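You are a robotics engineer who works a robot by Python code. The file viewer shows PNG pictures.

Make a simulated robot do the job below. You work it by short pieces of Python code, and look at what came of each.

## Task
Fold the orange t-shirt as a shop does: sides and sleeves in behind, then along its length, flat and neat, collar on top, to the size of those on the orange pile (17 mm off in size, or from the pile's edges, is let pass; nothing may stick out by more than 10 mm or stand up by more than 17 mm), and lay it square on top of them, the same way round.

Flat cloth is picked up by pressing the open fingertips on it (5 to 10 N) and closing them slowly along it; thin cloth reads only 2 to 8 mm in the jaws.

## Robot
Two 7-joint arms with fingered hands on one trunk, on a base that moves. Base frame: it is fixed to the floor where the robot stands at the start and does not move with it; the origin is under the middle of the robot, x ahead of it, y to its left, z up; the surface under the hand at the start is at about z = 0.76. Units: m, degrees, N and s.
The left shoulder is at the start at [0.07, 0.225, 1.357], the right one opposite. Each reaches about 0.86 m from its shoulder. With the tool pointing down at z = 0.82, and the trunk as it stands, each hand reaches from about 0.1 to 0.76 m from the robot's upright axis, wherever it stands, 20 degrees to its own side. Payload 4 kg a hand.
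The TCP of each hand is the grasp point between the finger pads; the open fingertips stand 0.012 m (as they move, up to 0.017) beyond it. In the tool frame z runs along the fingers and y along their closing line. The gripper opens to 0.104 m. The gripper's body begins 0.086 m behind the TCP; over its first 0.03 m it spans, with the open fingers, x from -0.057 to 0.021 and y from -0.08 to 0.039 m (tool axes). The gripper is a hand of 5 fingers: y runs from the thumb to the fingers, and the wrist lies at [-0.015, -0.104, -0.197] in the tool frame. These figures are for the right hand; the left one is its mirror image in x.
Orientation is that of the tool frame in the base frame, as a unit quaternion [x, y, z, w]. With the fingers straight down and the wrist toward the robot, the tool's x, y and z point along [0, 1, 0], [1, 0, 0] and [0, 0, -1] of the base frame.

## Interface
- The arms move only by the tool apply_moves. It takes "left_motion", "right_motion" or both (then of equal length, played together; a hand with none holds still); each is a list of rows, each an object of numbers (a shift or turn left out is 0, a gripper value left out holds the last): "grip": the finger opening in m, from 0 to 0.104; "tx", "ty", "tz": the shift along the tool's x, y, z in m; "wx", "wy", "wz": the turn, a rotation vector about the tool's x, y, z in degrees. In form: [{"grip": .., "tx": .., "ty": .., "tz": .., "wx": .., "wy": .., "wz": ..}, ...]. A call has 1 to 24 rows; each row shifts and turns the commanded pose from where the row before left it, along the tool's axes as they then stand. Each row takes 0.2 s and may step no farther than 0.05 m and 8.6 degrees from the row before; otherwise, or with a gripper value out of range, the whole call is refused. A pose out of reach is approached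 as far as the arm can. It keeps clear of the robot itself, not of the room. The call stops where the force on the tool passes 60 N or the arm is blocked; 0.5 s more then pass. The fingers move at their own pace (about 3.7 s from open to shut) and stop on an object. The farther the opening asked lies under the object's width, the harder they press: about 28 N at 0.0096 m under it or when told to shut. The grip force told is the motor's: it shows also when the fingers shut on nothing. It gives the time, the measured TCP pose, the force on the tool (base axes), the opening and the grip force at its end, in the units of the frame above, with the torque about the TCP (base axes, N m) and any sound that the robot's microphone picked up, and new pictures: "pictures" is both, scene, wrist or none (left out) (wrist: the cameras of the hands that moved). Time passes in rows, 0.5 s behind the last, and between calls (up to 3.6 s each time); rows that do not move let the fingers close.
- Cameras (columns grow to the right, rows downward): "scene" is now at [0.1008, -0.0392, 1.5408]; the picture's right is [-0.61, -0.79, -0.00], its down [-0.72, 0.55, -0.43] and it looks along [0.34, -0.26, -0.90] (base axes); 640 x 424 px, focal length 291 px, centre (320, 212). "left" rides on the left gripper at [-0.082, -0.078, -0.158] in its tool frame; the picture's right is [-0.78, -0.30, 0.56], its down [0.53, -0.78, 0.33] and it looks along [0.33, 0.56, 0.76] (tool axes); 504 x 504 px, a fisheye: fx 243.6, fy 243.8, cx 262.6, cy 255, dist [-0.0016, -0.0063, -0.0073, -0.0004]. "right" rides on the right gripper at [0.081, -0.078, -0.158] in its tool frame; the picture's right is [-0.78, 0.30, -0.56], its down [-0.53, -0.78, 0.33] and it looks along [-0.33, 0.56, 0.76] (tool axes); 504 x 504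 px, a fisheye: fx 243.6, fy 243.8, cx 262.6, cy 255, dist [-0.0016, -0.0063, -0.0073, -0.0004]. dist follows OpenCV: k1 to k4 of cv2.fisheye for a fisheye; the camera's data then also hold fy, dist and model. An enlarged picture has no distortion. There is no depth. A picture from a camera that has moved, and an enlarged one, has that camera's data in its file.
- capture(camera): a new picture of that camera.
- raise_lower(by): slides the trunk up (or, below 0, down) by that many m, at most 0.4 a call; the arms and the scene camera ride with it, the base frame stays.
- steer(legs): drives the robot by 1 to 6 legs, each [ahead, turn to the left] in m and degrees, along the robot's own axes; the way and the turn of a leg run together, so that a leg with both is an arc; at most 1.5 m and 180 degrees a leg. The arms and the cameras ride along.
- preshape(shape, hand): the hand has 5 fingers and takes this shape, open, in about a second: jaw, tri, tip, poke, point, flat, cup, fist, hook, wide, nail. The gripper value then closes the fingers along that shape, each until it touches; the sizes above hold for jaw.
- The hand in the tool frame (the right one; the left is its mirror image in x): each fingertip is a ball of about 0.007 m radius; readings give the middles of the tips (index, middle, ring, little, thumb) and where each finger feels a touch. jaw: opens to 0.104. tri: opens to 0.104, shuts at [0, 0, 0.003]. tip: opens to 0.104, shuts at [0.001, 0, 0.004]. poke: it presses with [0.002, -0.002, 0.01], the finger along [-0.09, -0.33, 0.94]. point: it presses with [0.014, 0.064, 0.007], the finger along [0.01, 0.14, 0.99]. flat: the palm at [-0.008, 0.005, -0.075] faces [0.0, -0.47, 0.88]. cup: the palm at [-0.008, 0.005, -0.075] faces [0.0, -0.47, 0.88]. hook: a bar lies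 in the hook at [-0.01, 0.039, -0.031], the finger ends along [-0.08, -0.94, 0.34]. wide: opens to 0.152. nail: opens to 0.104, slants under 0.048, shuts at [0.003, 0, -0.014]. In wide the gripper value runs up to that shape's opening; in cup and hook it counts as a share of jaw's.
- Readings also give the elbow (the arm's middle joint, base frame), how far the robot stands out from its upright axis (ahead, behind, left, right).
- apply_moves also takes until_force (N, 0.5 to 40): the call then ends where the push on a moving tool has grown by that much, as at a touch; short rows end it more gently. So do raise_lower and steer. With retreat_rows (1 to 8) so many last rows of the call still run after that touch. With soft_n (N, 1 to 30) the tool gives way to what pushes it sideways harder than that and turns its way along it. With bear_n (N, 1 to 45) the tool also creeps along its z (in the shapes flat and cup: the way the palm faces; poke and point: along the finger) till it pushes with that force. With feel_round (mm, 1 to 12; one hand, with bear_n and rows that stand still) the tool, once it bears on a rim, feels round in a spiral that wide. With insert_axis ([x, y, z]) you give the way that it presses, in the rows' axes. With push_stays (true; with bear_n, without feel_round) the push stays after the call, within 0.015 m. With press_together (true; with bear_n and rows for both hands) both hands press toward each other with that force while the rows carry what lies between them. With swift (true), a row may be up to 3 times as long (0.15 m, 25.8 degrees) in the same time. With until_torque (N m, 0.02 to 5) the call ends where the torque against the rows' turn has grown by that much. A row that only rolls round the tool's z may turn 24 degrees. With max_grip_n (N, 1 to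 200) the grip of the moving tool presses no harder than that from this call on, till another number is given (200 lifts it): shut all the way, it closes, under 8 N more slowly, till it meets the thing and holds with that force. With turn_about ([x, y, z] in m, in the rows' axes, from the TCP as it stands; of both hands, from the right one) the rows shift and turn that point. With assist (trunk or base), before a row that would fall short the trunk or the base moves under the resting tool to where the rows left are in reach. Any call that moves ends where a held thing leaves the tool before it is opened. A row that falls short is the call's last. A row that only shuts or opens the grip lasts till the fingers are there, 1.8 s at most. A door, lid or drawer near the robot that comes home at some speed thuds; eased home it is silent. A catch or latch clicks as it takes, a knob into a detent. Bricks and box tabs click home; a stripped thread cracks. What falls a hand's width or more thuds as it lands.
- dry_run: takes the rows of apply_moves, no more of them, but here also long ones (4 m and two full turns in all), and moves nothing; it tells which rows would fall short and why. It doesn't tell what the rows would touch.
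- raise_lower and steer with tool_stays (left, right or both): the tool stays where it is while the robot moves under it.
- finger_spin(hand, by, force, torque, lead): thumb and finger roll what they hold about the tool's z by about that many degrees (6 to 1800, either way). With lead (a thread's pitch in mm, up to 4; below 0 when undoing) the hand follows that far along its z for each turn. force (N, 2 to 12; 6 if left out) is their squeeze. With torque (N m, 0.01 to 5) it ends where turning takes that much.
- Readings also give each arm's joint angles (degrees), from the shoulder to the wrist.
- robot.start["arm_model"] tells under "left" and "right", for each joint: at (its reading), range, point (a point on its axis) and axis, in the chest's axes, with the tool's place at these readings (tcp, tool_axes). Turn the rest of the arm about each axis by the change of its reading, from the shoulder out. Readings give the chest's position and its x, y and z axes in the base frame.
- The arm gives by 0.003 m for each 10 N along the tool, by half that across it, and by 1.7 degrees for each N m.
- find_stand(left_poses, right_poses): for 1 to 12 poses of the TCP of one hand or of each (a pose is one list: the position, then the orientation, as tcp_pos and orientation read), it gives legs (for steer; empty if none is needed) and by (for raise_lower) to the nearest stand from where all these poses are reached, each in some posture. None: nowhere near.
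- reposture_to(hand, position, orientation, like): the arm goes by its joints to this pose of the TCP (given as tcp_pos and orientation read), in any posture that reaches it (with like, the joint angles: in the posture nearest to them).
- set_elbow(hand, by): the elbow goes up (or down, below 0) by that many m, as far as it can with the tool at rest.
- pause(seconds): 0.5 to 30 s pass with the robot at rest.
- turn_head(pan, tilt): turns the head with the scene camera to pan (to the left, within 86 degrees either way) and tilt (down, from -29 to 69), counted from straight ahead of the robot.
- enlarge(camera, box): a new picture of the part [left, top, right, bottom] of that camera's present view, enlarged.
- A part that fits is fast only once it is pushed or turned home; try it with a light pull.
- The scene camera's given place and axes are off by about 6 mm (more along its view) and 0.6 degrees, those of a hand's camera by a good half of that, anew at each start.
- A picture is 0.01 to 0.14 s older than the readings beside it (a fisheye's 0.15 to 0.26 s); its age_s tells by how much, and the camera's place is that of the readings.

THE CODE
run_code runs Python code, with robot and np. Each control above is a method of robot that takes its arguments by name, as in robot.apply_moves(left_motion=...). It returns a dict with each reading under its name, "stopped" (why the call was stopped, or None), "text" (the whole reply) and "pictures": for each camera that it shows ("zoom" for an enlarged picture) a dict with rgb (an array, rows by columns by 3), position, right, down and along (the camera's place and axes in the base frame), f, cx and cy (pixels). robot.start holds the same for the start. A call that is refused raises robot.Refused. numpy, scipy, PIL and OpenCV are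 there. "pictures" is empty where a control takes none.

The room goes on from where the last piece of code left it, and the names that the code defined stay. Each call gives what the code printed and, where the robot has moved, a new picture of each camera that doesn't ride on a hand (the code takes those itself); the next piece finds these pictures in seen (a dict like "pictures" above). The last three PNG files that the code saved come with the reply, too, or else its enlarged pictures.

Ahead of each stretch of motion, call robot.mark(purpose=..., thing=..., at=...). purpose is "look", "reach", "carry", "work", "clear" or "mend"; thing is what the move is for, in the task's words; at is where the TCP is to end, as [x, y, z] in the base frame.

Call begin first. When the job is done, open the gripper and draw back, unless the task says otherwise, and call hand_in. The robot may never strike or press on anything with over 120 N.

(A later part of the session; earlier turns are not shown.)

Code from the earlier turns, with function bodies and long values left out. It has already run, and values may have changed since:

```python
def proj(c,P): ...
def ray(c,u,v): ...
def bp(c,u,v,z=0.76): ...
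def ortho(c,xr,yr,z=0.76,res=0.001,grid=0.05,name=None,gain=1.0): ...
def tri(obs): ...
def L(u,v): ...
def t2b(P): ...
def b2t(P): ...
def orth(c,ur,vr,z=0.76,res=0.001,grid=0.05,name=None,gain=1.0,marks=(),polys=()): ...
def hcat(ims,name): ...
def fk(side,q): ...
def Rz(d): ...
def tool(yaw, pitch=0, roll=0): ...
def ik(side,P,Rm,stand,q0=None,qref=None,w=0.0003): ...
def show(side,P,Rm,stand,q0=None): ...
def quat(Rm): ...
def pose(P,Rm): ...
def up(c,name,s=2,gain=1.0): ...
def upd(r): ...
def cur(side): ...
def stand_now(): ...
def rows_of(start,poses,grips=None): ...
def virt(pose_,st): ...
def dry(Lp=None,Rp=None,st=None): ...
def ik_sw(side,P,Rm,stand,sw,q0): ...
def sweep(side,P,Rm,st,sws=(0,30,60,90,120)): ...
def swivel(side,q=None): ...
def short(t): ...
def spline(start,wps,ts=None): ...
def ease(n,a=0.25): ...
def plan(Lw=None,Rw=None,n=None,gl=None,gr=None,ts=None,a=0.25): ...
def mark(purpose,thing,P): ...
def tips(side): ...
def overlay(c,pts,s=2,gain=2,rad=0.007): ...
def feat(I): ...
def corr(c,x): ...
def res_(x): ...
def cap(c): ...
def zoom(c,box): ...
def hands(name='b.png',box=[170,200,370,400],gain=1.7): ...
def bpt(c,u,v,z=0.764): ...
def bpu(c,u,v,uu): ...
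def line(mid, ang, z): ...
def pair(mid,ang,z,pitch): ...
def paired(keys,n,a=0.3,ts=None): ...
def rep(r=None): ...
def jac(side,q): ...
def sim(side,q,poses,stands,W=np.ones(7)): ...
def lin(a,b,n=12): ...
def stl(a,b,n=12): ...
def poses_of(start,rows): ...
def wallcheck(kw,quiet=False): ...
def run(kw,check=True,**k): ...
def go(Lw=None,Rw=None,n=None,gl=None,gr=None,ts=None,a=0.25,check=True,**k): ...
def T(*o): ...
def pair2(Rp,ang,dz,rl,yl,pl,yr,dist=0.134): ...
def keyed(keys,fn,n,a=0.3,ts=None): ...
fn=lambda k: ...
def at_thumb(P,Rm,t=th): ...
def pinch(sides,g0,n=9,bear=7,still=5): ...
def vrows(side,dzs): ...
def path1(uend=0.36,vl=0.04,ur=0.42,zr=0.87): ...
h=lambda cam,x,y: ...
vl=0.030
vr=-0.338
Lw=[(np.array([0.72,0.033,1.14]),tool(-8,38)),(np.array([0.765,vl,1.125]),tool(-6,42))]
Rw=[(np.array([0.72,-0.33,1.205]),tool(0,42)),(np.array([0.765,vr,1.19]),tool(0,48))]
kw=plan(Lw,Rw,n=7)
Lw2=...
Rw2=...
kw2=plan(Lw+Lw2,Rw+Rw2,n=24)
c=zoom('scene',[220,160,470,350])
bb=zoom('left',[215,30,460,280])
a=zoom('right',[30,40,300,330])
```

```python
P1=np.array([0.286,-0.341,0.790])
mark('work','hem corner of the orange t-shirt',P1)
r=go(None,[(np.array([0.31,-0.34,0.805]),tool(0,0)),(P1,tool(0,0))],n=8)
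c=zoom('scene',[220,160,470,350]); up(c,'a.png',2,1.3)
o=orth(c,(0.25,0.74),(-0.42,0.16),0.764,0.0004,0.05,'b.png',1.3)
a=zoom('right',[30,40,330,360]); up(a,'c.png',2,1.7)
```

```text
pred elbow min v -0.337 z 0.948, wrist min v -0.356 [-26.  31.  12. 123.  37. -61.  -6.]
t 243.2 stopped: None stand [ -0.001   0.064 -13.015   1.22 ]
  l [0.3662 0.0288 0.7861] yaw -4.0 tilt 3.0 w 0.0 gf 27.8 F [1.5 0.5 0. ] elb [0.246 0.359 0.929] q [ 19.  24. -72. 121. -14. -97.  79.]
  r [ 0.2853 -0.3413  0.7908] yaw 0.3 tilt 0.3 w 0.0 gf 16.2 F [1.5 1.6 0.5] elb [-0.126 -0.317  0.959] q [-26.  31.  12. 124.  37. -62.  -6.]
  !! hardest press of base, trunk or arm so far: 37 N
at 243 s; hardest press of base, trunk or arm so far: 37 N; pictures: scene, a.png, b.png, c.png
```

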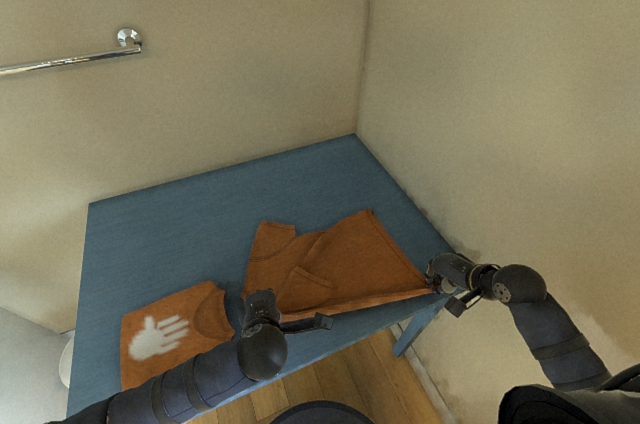

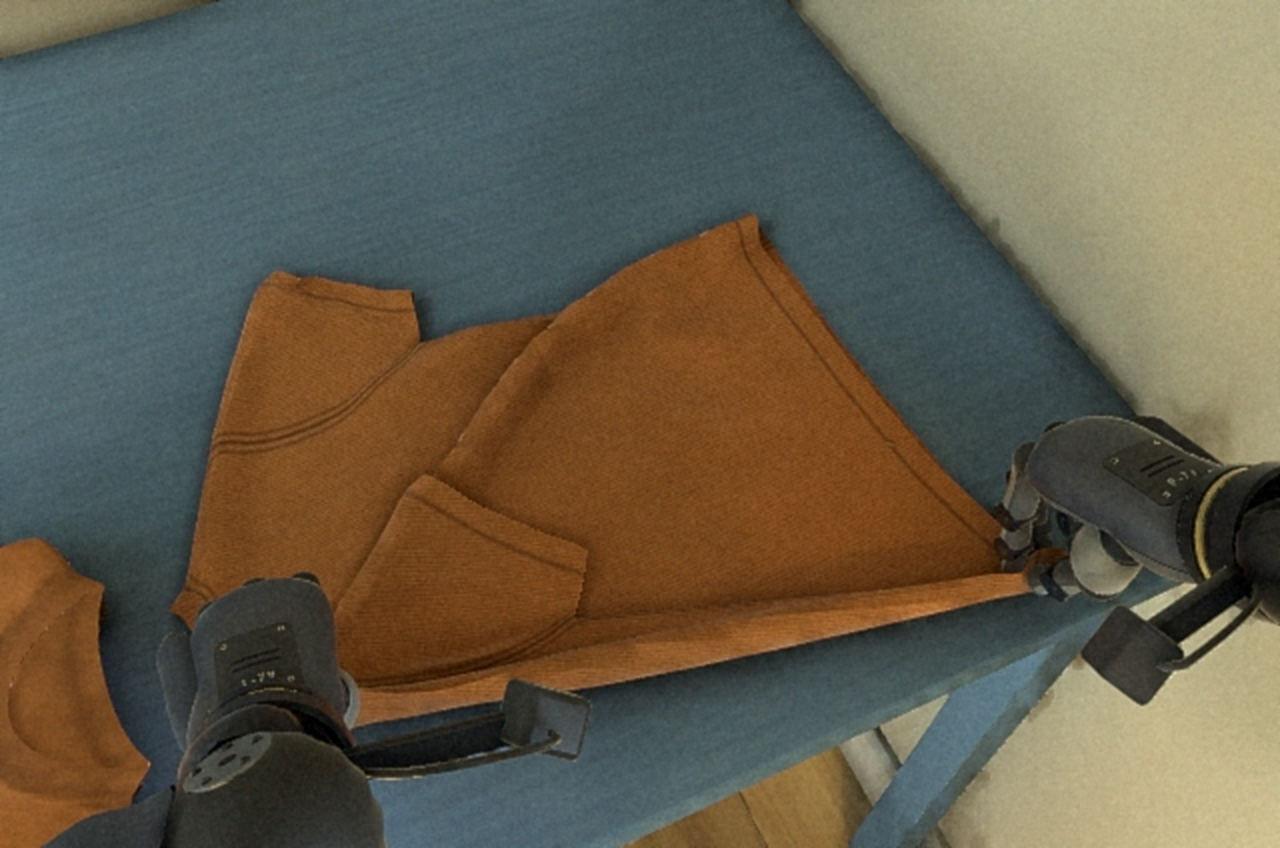

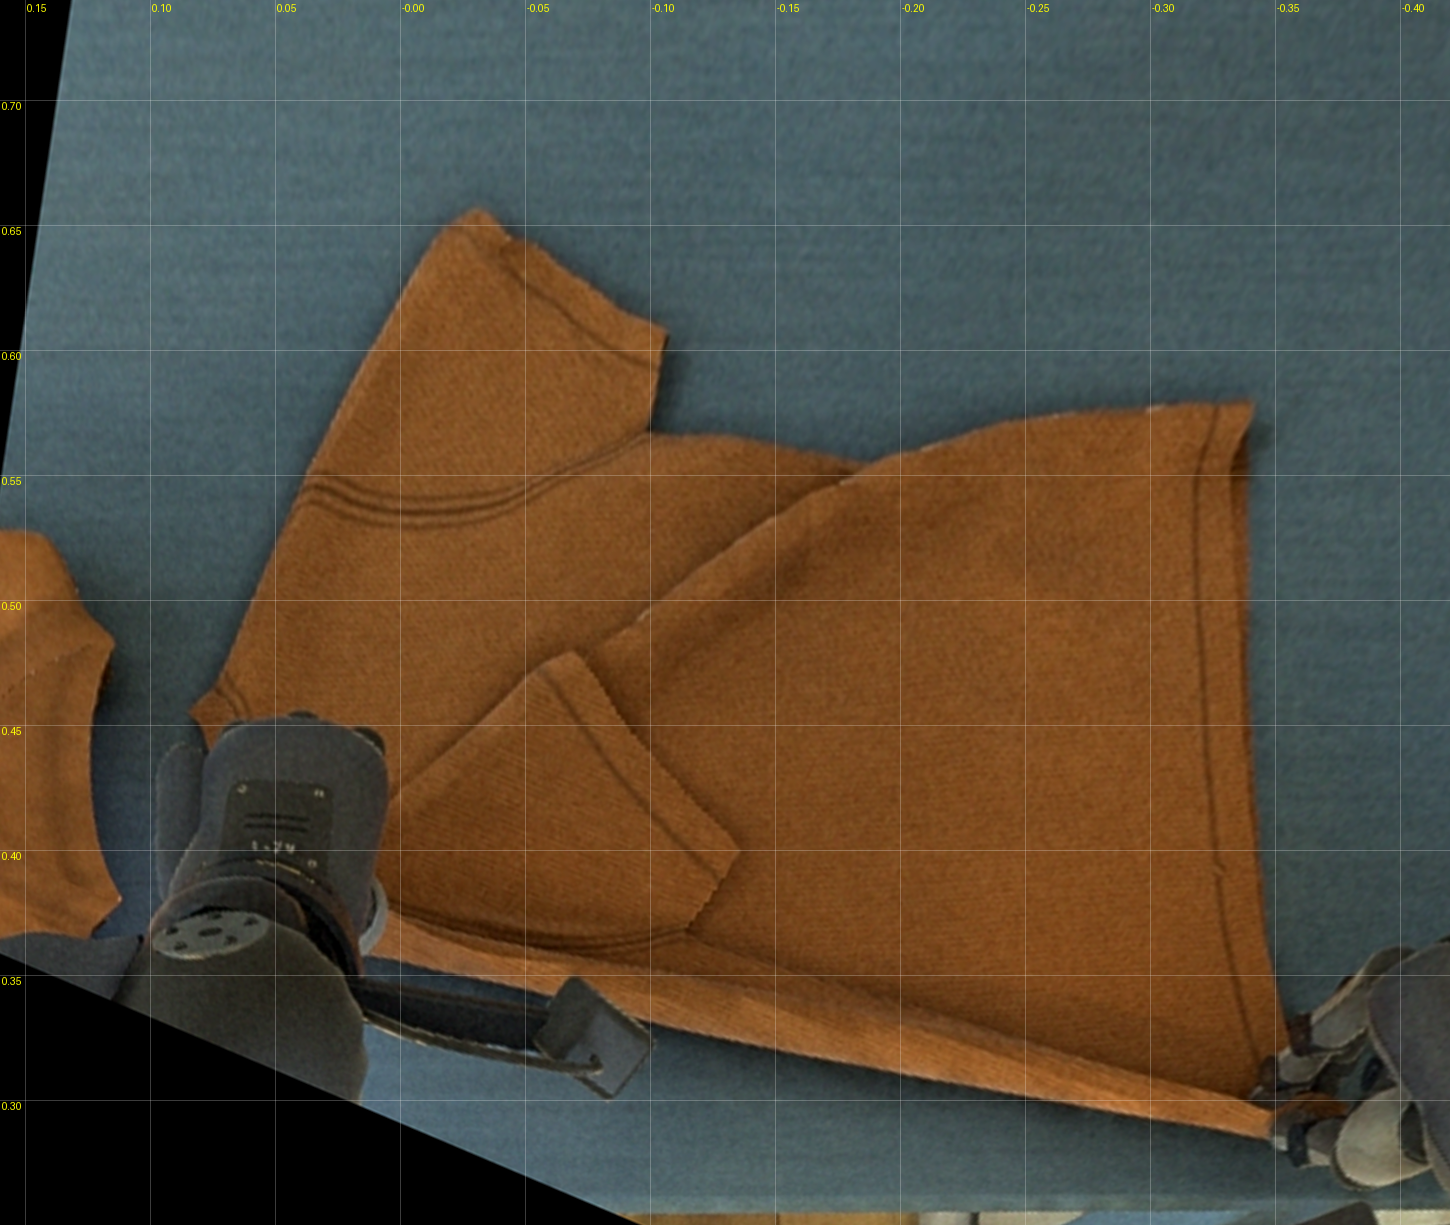

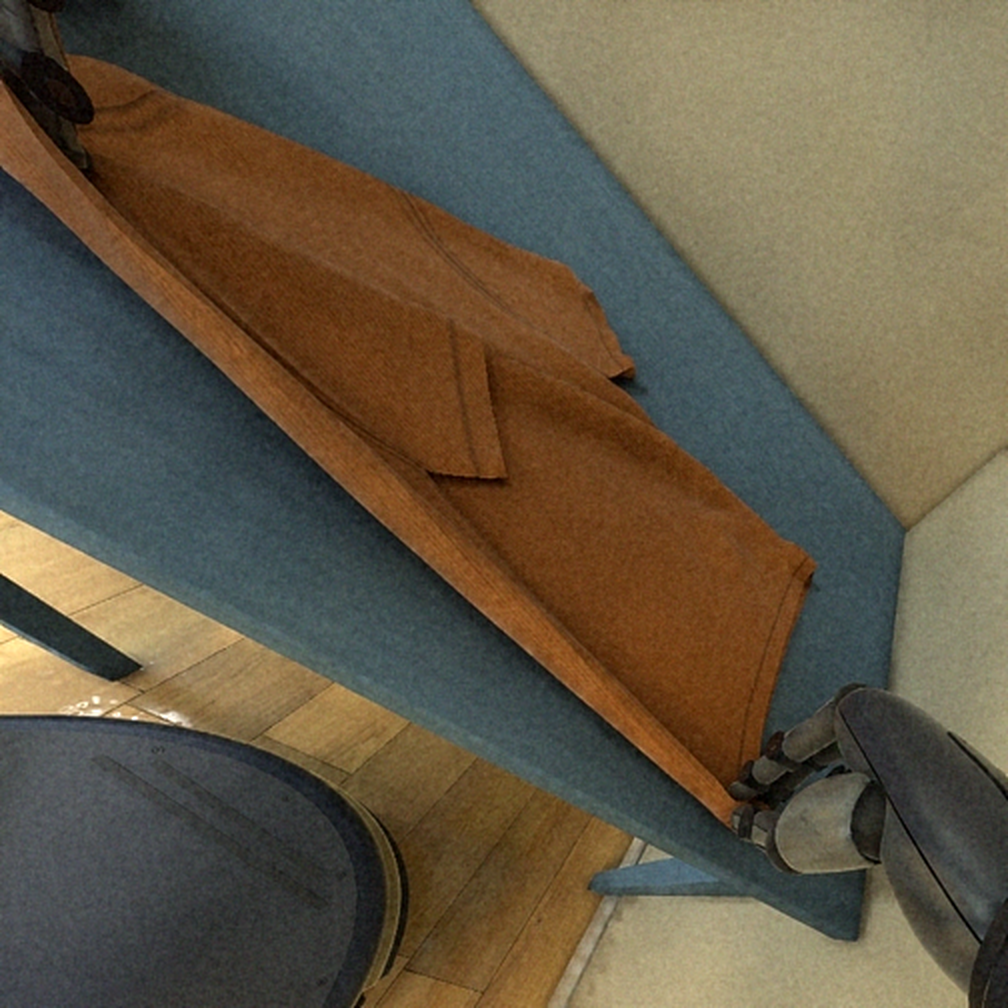

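```python
P1=np.array([0.368,-0.334,0.786])
mark('work','near side of the orange t-shirt',P1)
Rw=[(np.array([0.298,-0.339,0.806]),tool(0,-4)),(np.array([0.325,-0.336,0.815]),tool(0,-12)),(np.array([0.352,-0.335,0.803]),tool(0,-20)),(P1,tool(0,-25))]
PL,RL=cur('left')
Lw=[(np.array([0.360,0.029,0.778]),tool(-4,3))]
r=go(Lw,Rw,n=12)
c=zoom('scene',[220,160,470,350]); up(c,'a.png',2,1.3)
o=orth(c,(0.25,0.74),(-0.42,0.16),0.764,0.0004,0.05,'b.png',1.3)
a=zoom('right',[30,100,330,400]); up(a,'c.png',2,1.7)
```

```text
pred elbow min v -0.356 z 0.945, wrist min v -0.356 [ 11.  31. -11. 101.  33. -93.   2.]
t 245.9 stopped: None stand [ -0.001   0.064 -13.015   1.22 ]
  l [0.3605 0.0292 0.7785] yaw -4.0 tilt 3.0 w 0.0 gf 28.3 F [1.7 1.9 3.2] elb [0.242 0.361 0.927] q [ 18.  24. -72. 120. -16. -96.  80.]
  r [ 0.3688 -0.3339  0.7859] yaw 0.1 tilt 24.9 w 0.0 gf 16.0 F [-2.2  0.   0.6] elb [ 0.053 -0.352  0.945] q [ 12.  31. -11. 101.  33. -93.   2.]
  !! hardest press of base, trunk or arm so far: 37 N
at 248 s; hardest press of base, trunk or arm so far: 37 N; pictures: scene, a.png, b.png, c.png
```

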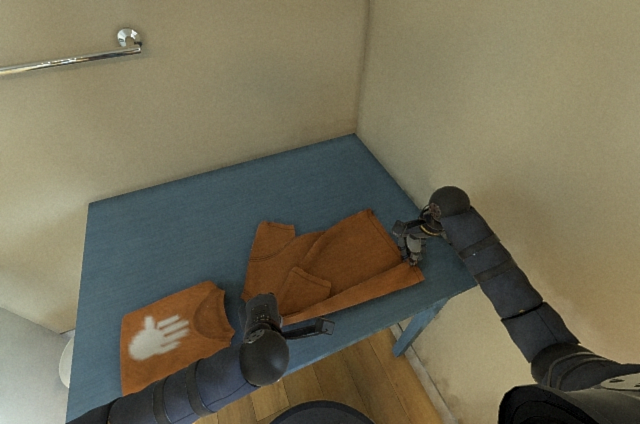

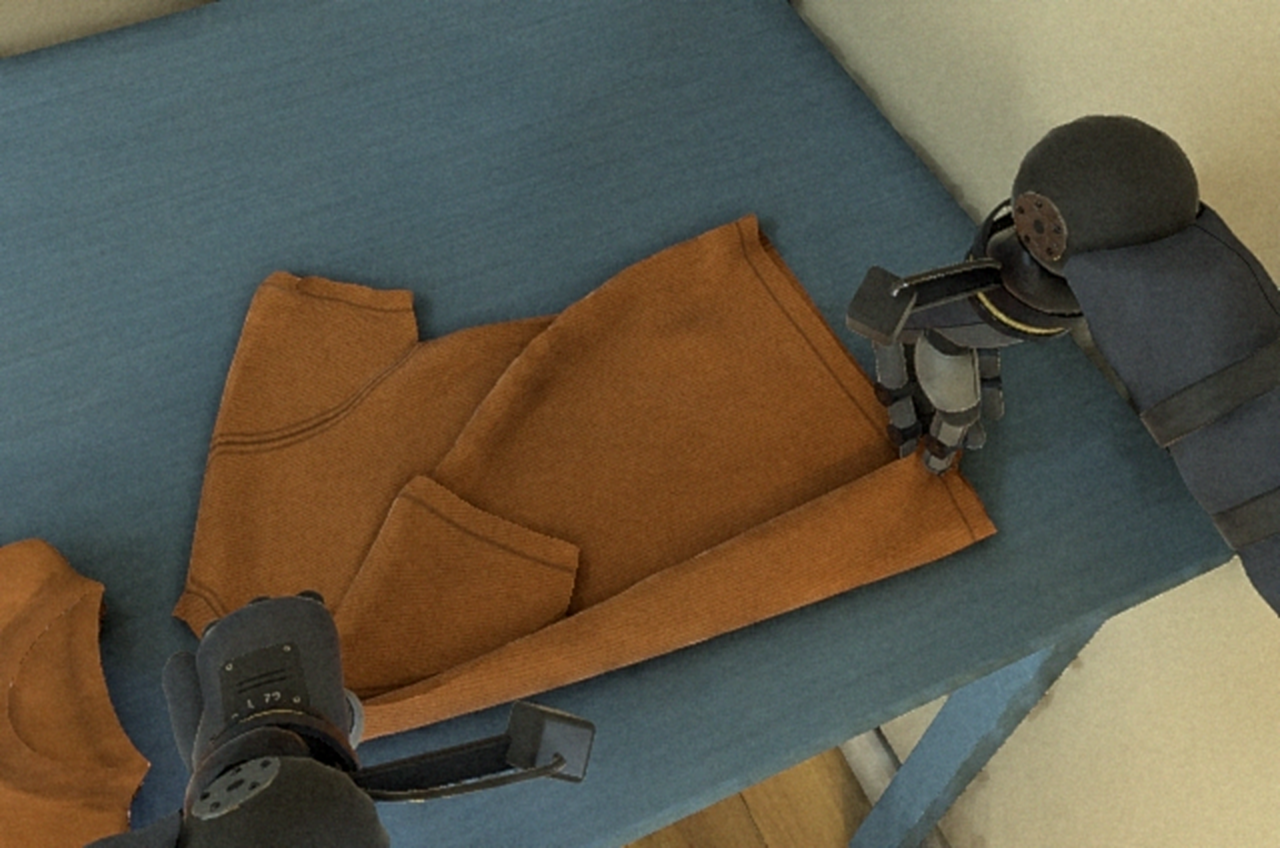

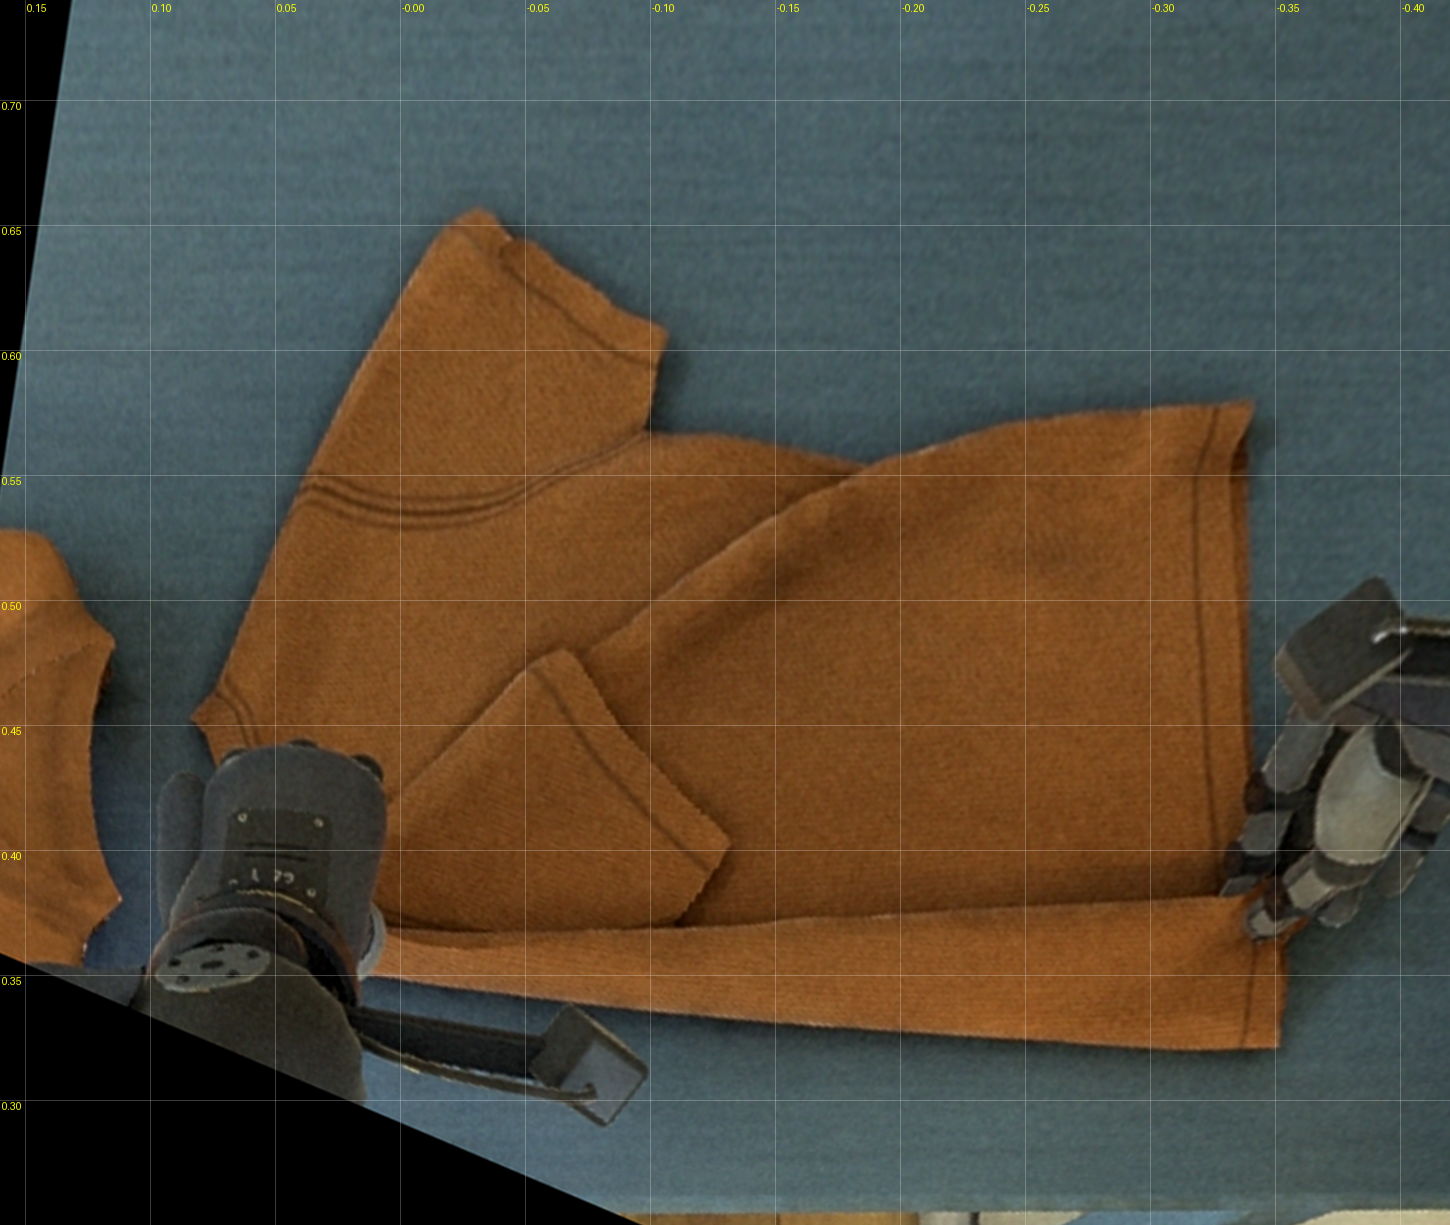

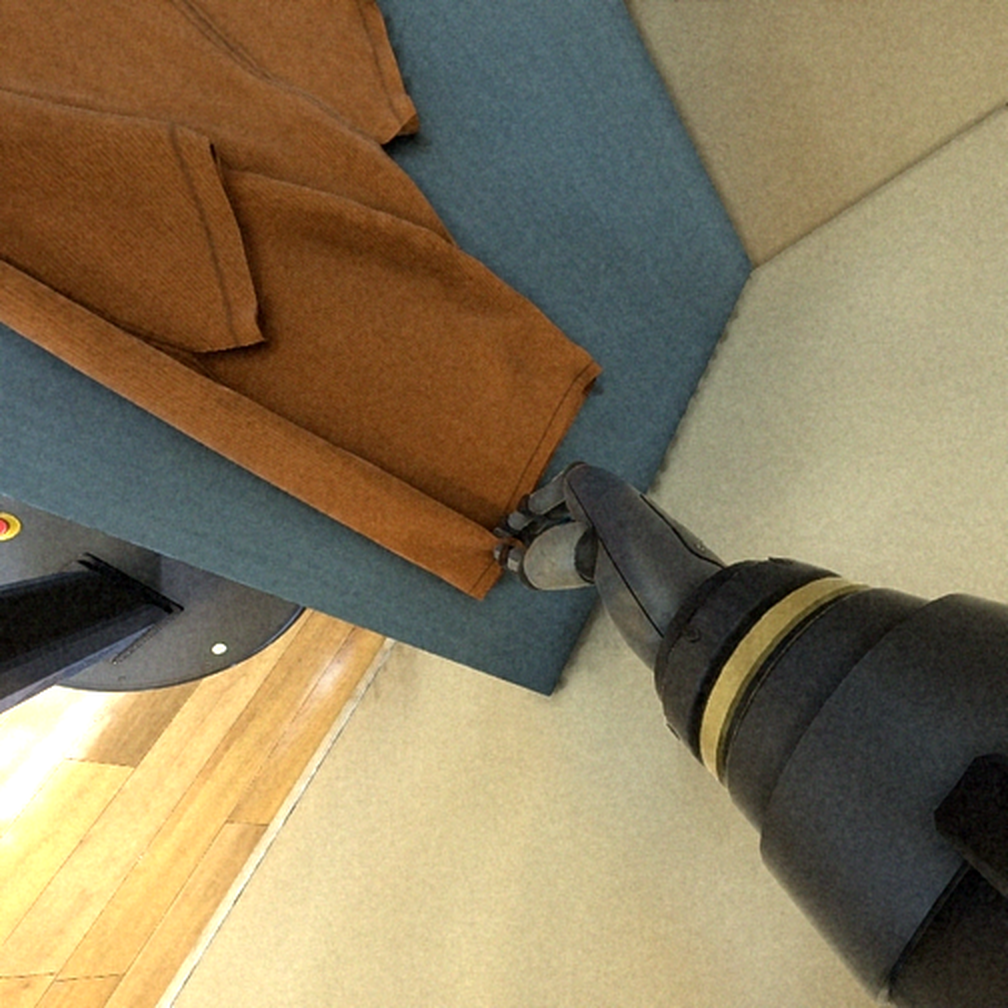

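```python
mark('clear','shoulder of the orange t-shirt',np.array([0.40,0.04,0.87]))
kw=plan([(np.array([0.342,0.029,0.7755]),tool(-4,4))],None,n=7,a=0.05)
for i,row in enumerate(kw['left_motion']): row['grip']=0.044*(i+1)/7
r=robot.apply_moves(**kw); rep(r)
r=go([(np.array([0.343,0.03,0.83]),tool(-6,2)),(np.array([0.43,0.035,0.885]),tool(-16,0))],None,n=9,gl=0.044)
bb=zoom('left',[200,120,480,420]); up(bb,'a.png',2,1.6)
c=zoom('scene',[220,160,470,350]); 
o=orth(c,(0.25,0.74),(-0.42,0.16),0.764,0.0004,0.05,'b.png',1.3)
a=zoom('right',[15,100,300,330]); up(a,'c.png',2,1.7)
```

```text
t 250.2 stopped: None stand [ -0.001   0.064 -13.015   1.22 ]
  l [0.3419 0.0293 0.775 ] yaw -4.0 tilt 4.2 w 0.0423 gf 0.1 F [0.6 1.2 1.3] elb [0.23  0.36  0.923] q [ 16.  24. -75. 121. -20. -97.  81.]
  r [ 0.3685 -0.334   0.786 ] yaw 0.1 tilt 24.8 w 0.0 gf 15.8 F [-2.2  0.   0.7] elb [ 0.052 -0.352  0.945] q [ 11.  31. -11. 101.  33. -93.   2.]
  !! hardest press of base, trunk or arm so far: 37 N
t 252.3 stopped: None stand [ -0.001   0.064 -13.015   1.219]
  l [0.4302 0.0356 0.8843] yaw -15.8 tilt 0.3 w 0.0434 gf 0.1 F [0.2 2.2 0.5] elb [0.306 0.365 0.966] q [ 30.  28. -57. 128.  10. -99.  61.]
  r [ 0.3686 -0.334   0.7859] yaw 0.1 tilt 24.8 w 0.0 gf 15.9 F [-2.2  0.2  0.3] elb [ 0.052 -0.352  0.945] q [ 11.  31. -11. 101.  33. -93.   2.]
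  !! hardest press of base, trunk or arm so far: 37 N
at 252 s; hardest press of base, trunk or arm so far: 37 N; pictures: scene, a.png, b.png, c.png
```

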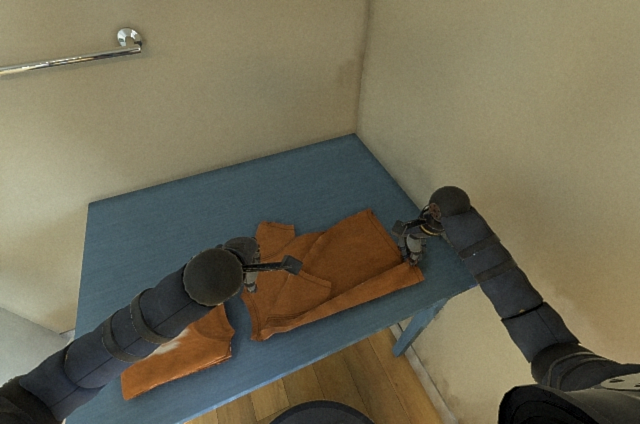

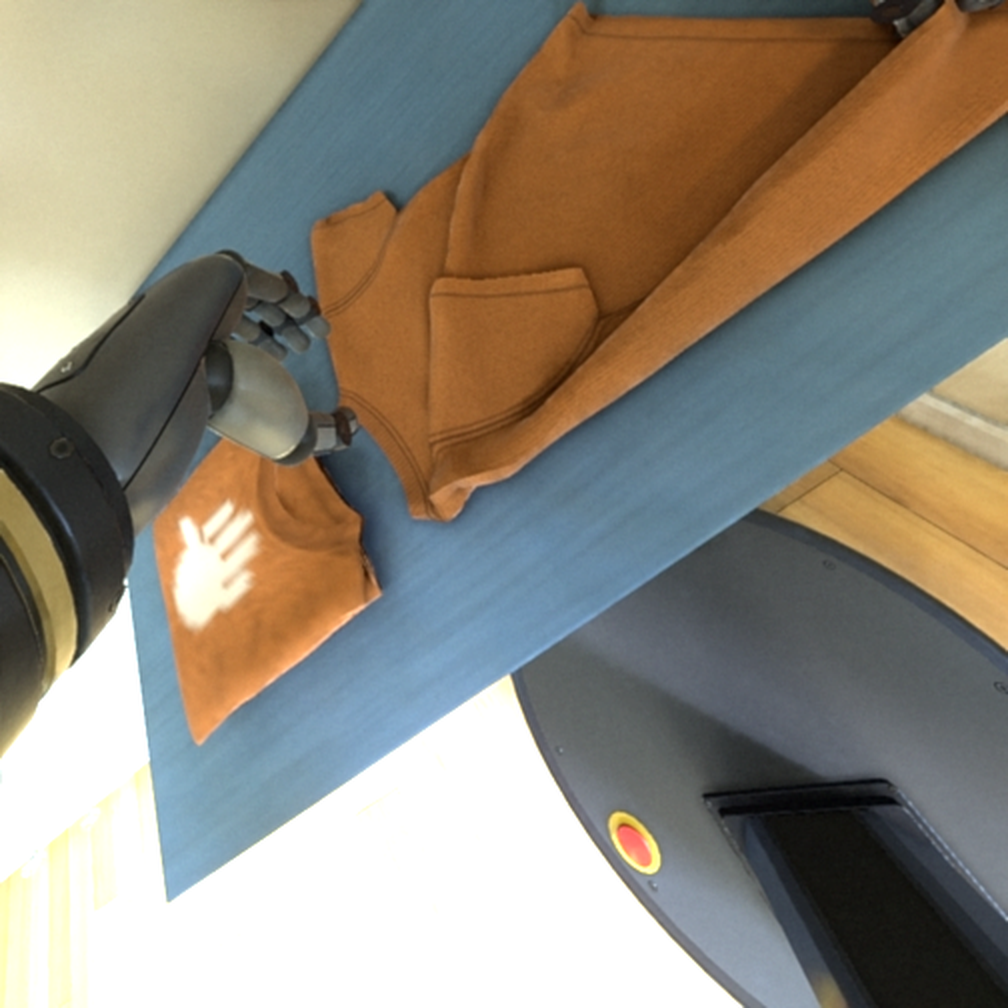

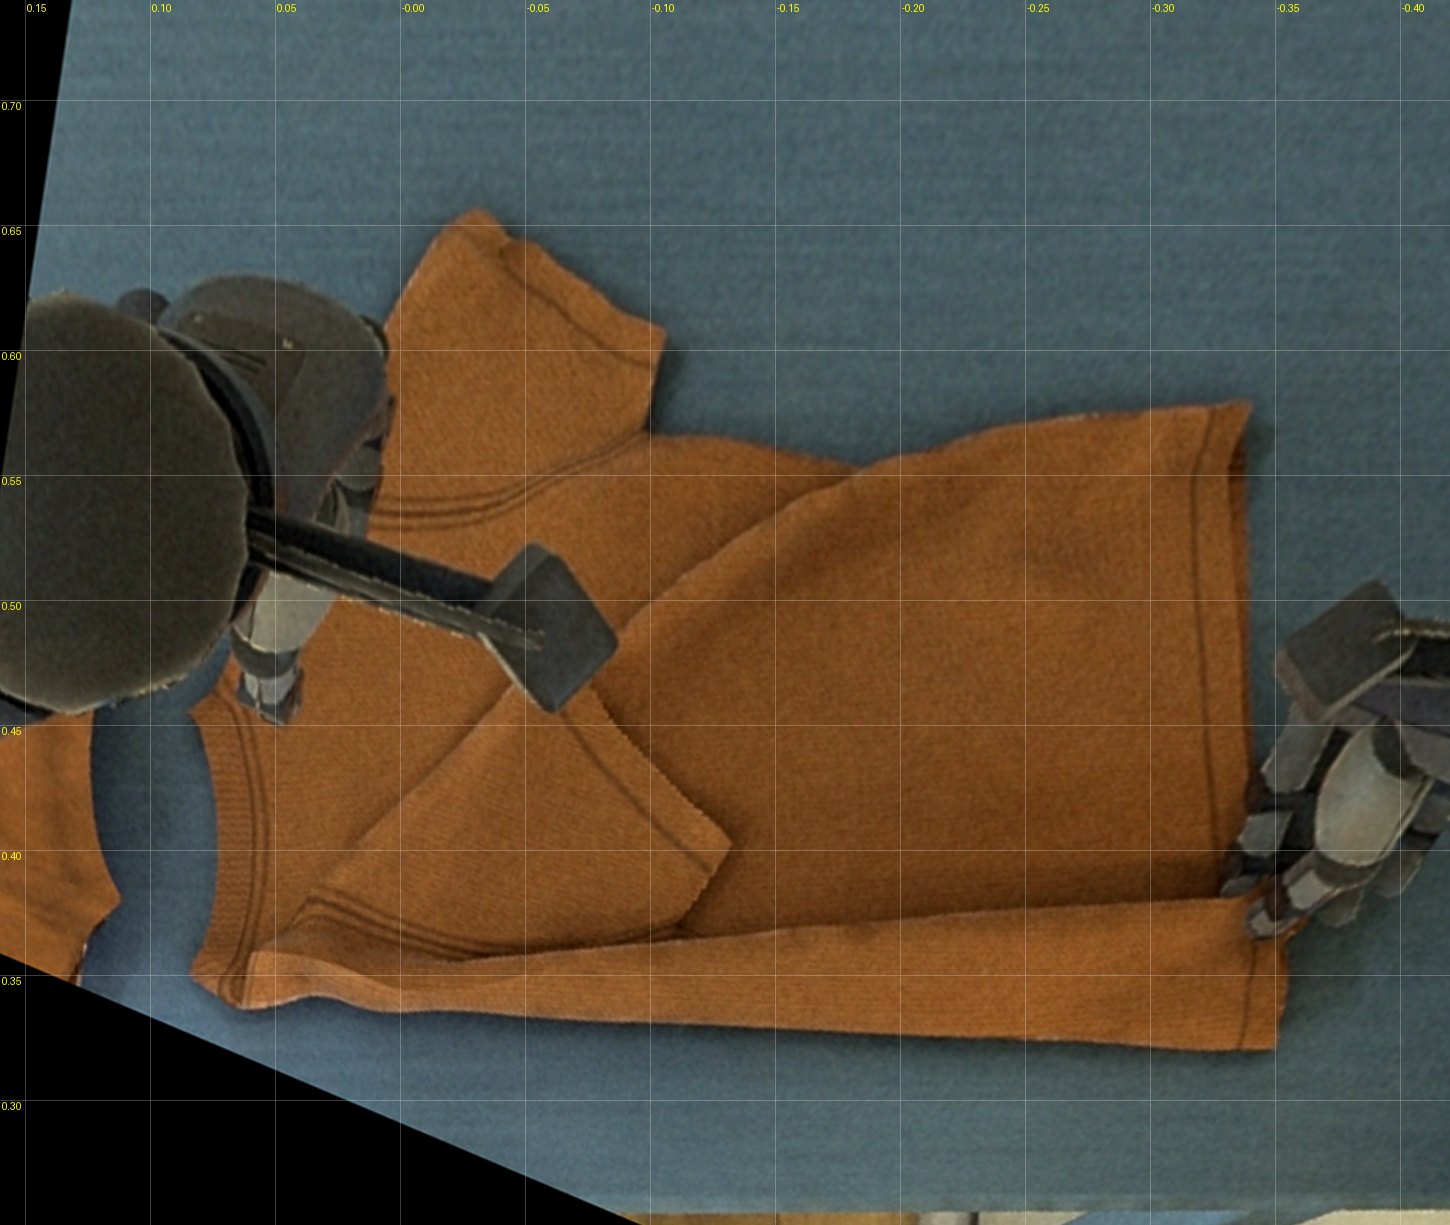

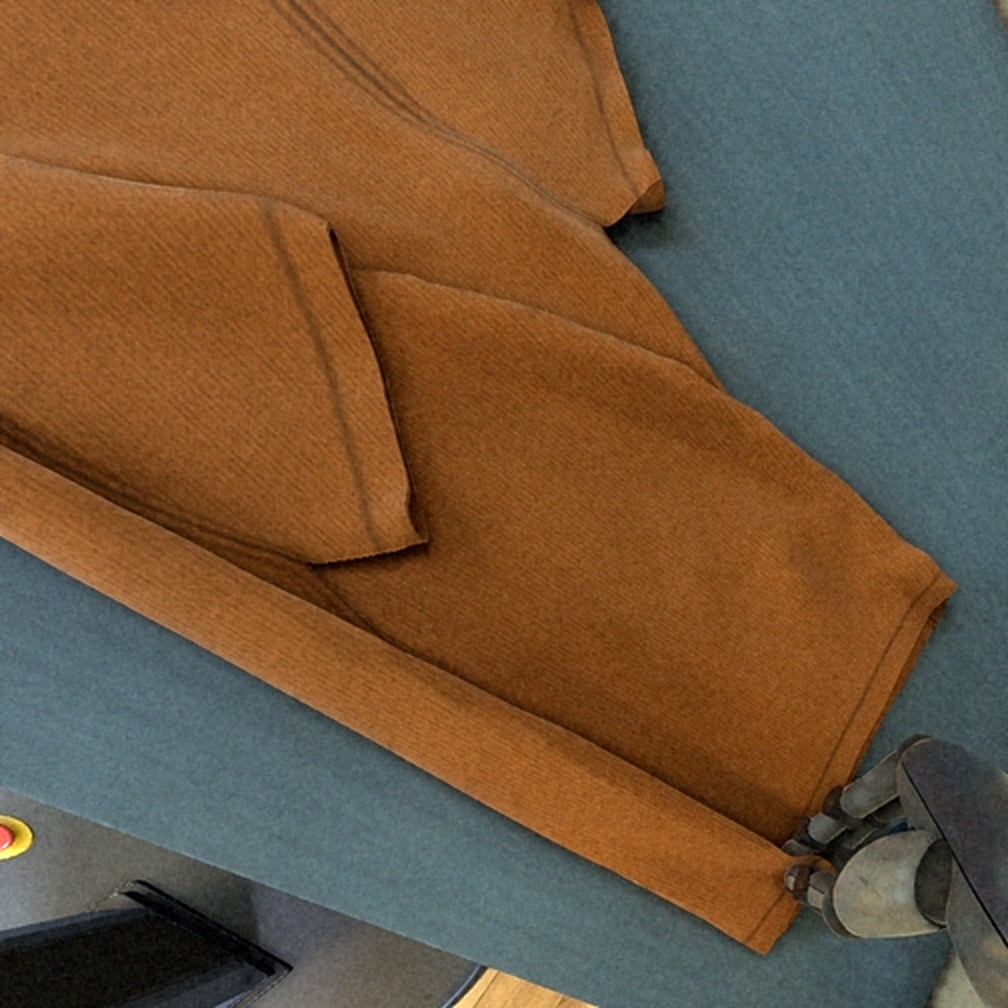

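```python
P1=np.array([0.356,-0.338,0.783])
mark('work','near side of the orange t-shirt',P1)
Rw=[(np.array([0.375,-0.335,0.812]),tool(0,-8)),(np.array([0.392,-0.336,0.812]),tool(0,18)),(np.array([0.388,-0.337,0.793]),tool(0,28)),(P1,tool(0,24))]
r=go(None,Rw,n=14)
bb=zoom('left',[330,90,500,300]); up(bb,'a.png',2,1.6)
c=zoom('scene',[220,160,470,350]); 
o=orth(c,(0.25,0.74),(-0.42,0.16),0.764,0.0004,0.05,'b.png',1.3)
a=zoom('right',[25,130,320,380]); up(a,'c.png',2,1.7)
```

```text
pred elbow min v -0.353 z 0.934, wrist min v -0.353 [-26.  30.   6. 113.  42. -27. -15.]
t 255.6 stopped: None stand [ -0.001   0.064 -13.015   1.219]
  l [0.4301 0.0356 0.8842] yaw -15.8 tilt 0.1 w 0.0434 gf 0.2 F [0.3 2.3 0. ] elb [0.306 0.365 0.965] q [ 30.  28. -58. 128.  10. -99.  61.]
  r [ 0.3562 -0.3383  0.7831] yaw -0.2 tilt 24.0 w 0.0 gf 15.7 F [2.  0.6 1. ] elb [-0.125 -0.31   0.955] q [-26.  30.   6. 113.  42. -26. -14.]
  !! hardest press of base, trunk or arm so far: 37 N
at 256 s; hardest press of base, trunk or arm so far: 37 N; pictures: scene, a.png, b.png, c.png
```

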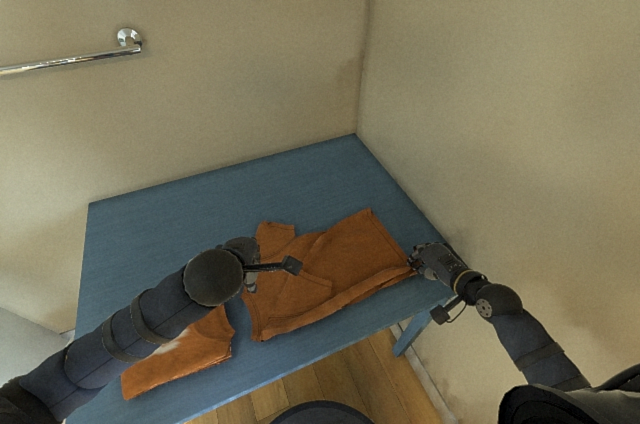

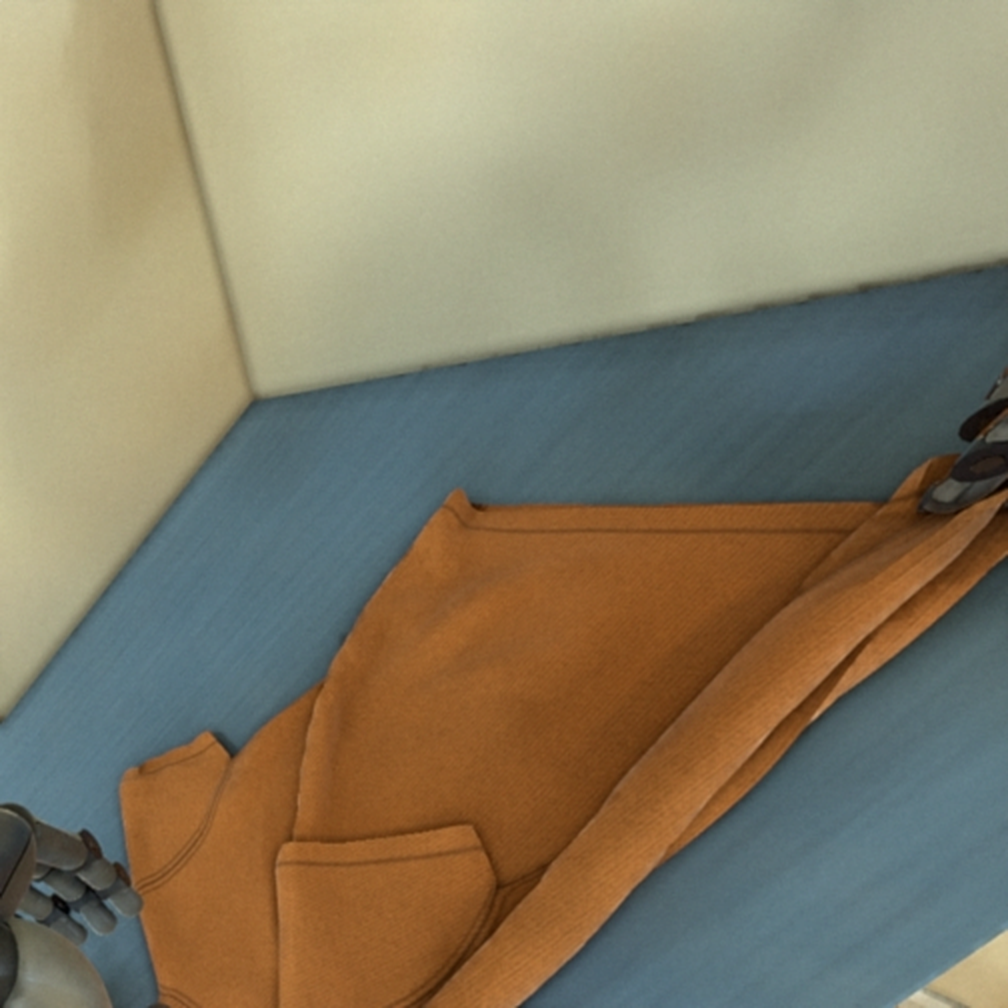

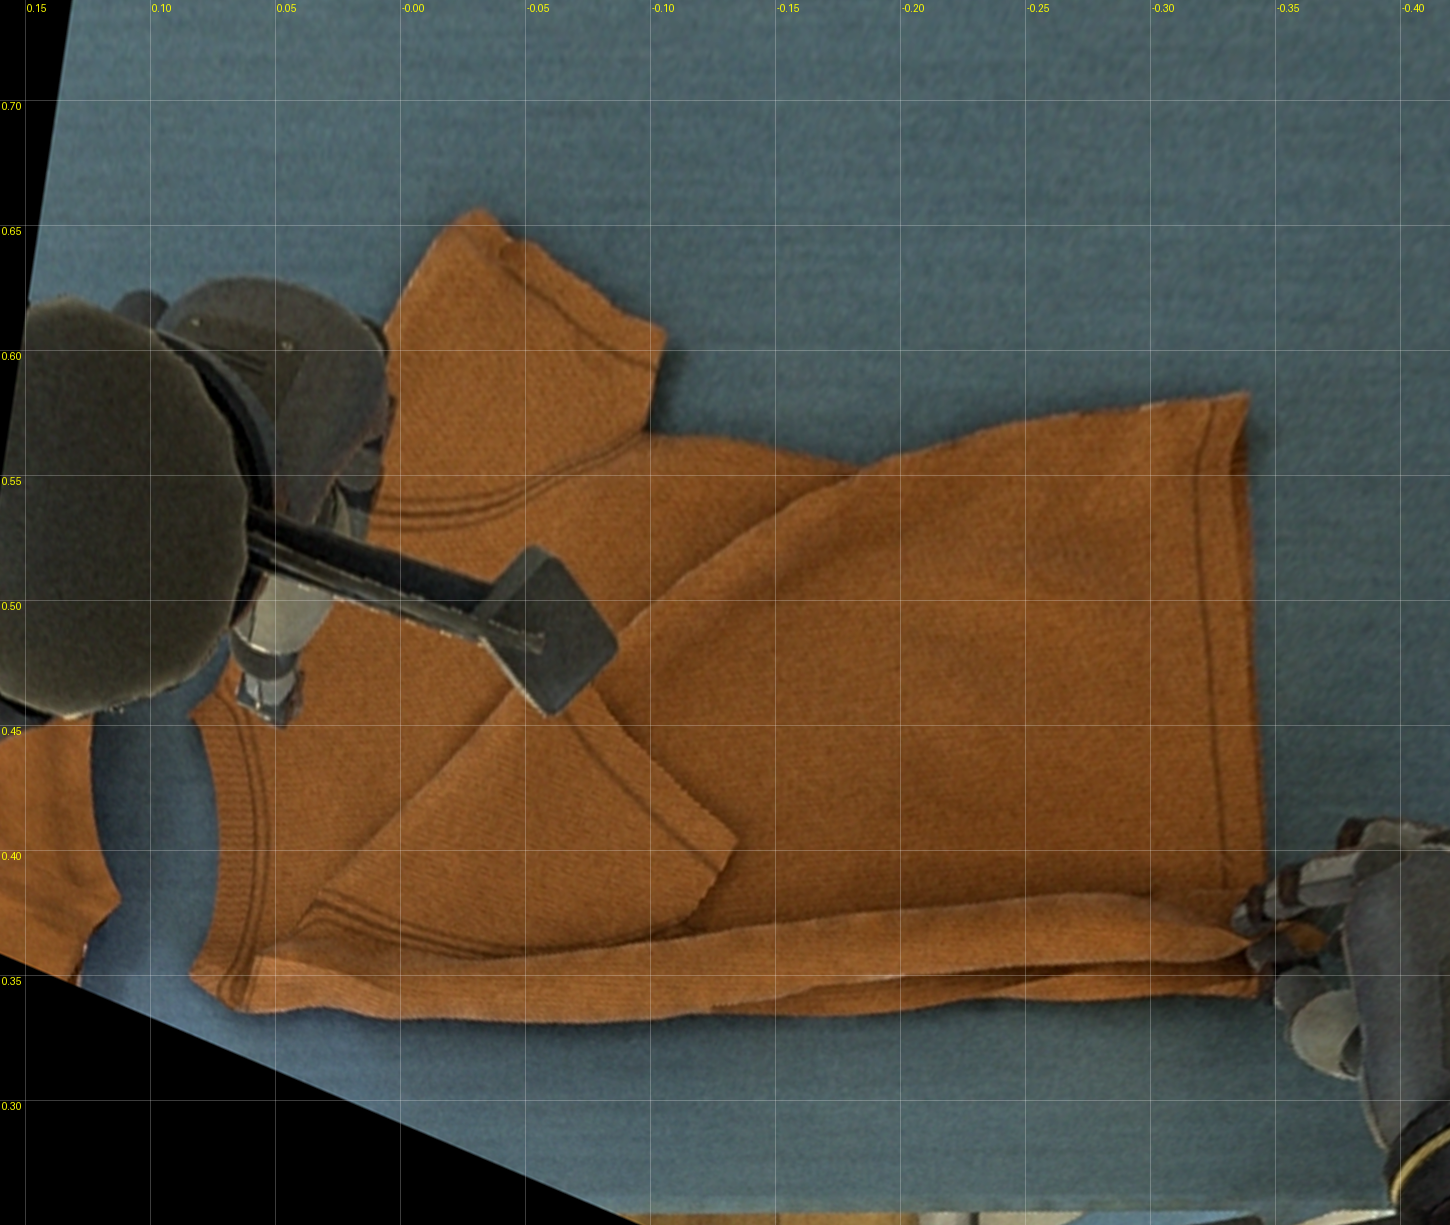

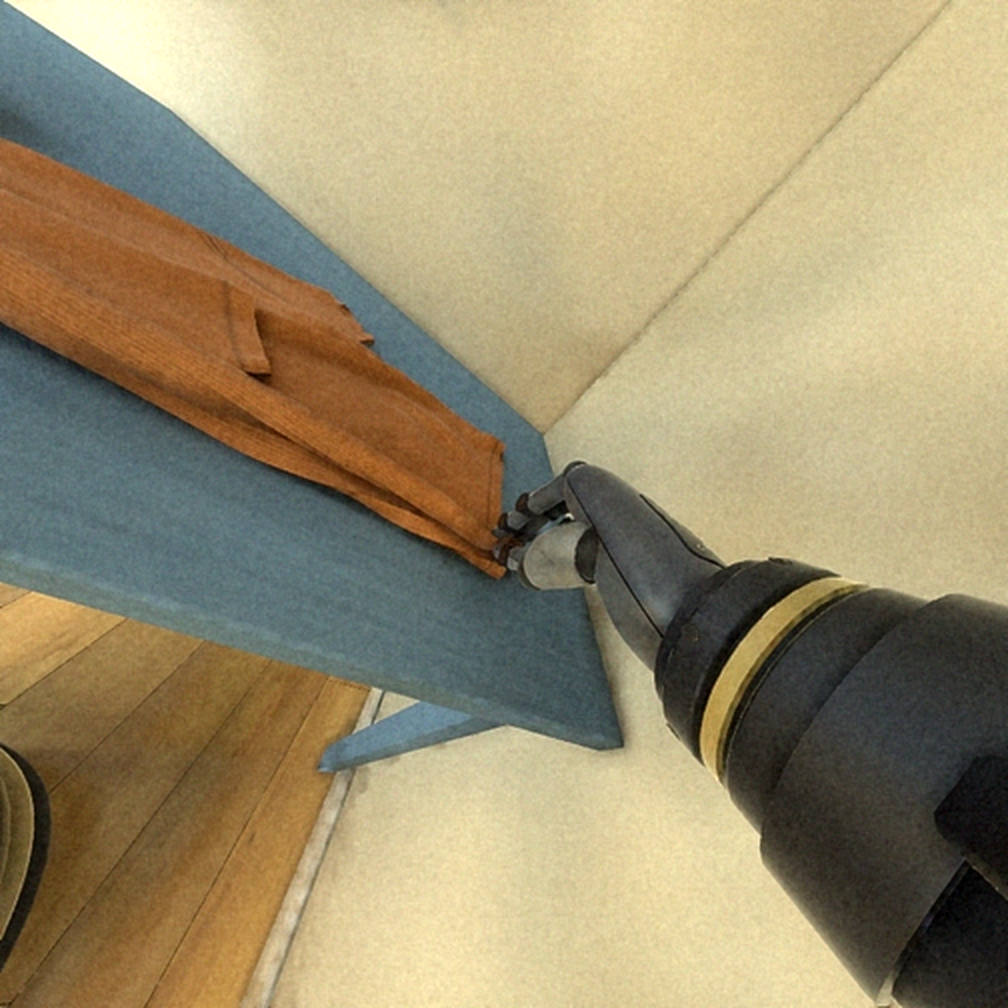

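```python
P1=np.array([0.274,-0.343,0.784])
mark('mend','near side of the orange t-shirt',P1)
Rw=[(np.array([0.335,-0.339,0.795]),tool(0,18)),(np.array([0.30,-0.341,0.792]),tool(0,8)),(P1,tool(0,2))]
r=go(None,Rw,n=10)
bb=zoom('left',[250,100,500,330]); up(bb,'a.png',2,1.6)
c=zoom('scene',[220,160,470,350]); 
o=orth(c,(0.25,0.74),(-0.42,0.16),0.764,0.0004,0.05,'b.png',1.3)
a=zoom('right',[25,130,320,380]); up(a,'c.png',2,1.7)
```

```text
pred elbow min v -0.330 z 0.955, wrist min v -0.358 [-31.  35.  12. 123.  38. -54.  -4.]
t 258.0 stopped: None stand [ -0.001   0.064 -13.01    1.22 ]
  l [0.43   0.0354 0.8844] yaw -15.8 tilt 0.1 w 0.0434 gf 0.1 F [0.  2.3 0.5] elb [0.306 0.365 0.966] q [ 30.  28. -58. 128.  10. -99.  61.]
  r [ 0.2735 -0.3431  0.7839] yaw -0.3 tilt 1.7 w 0.0 gf 16.0 F [1.3 0.3 0.6] elb [-0.146 -0.326  0.977] q [-31.  34.  12. 124.  38. -54.  -4.]
  !! hardest press of base, trunk or arm so far: 37 N
at 258 s; hardest press of base, trunk or arm so far: 37 N; pictures: scene, a.png, b.png, c.png
```

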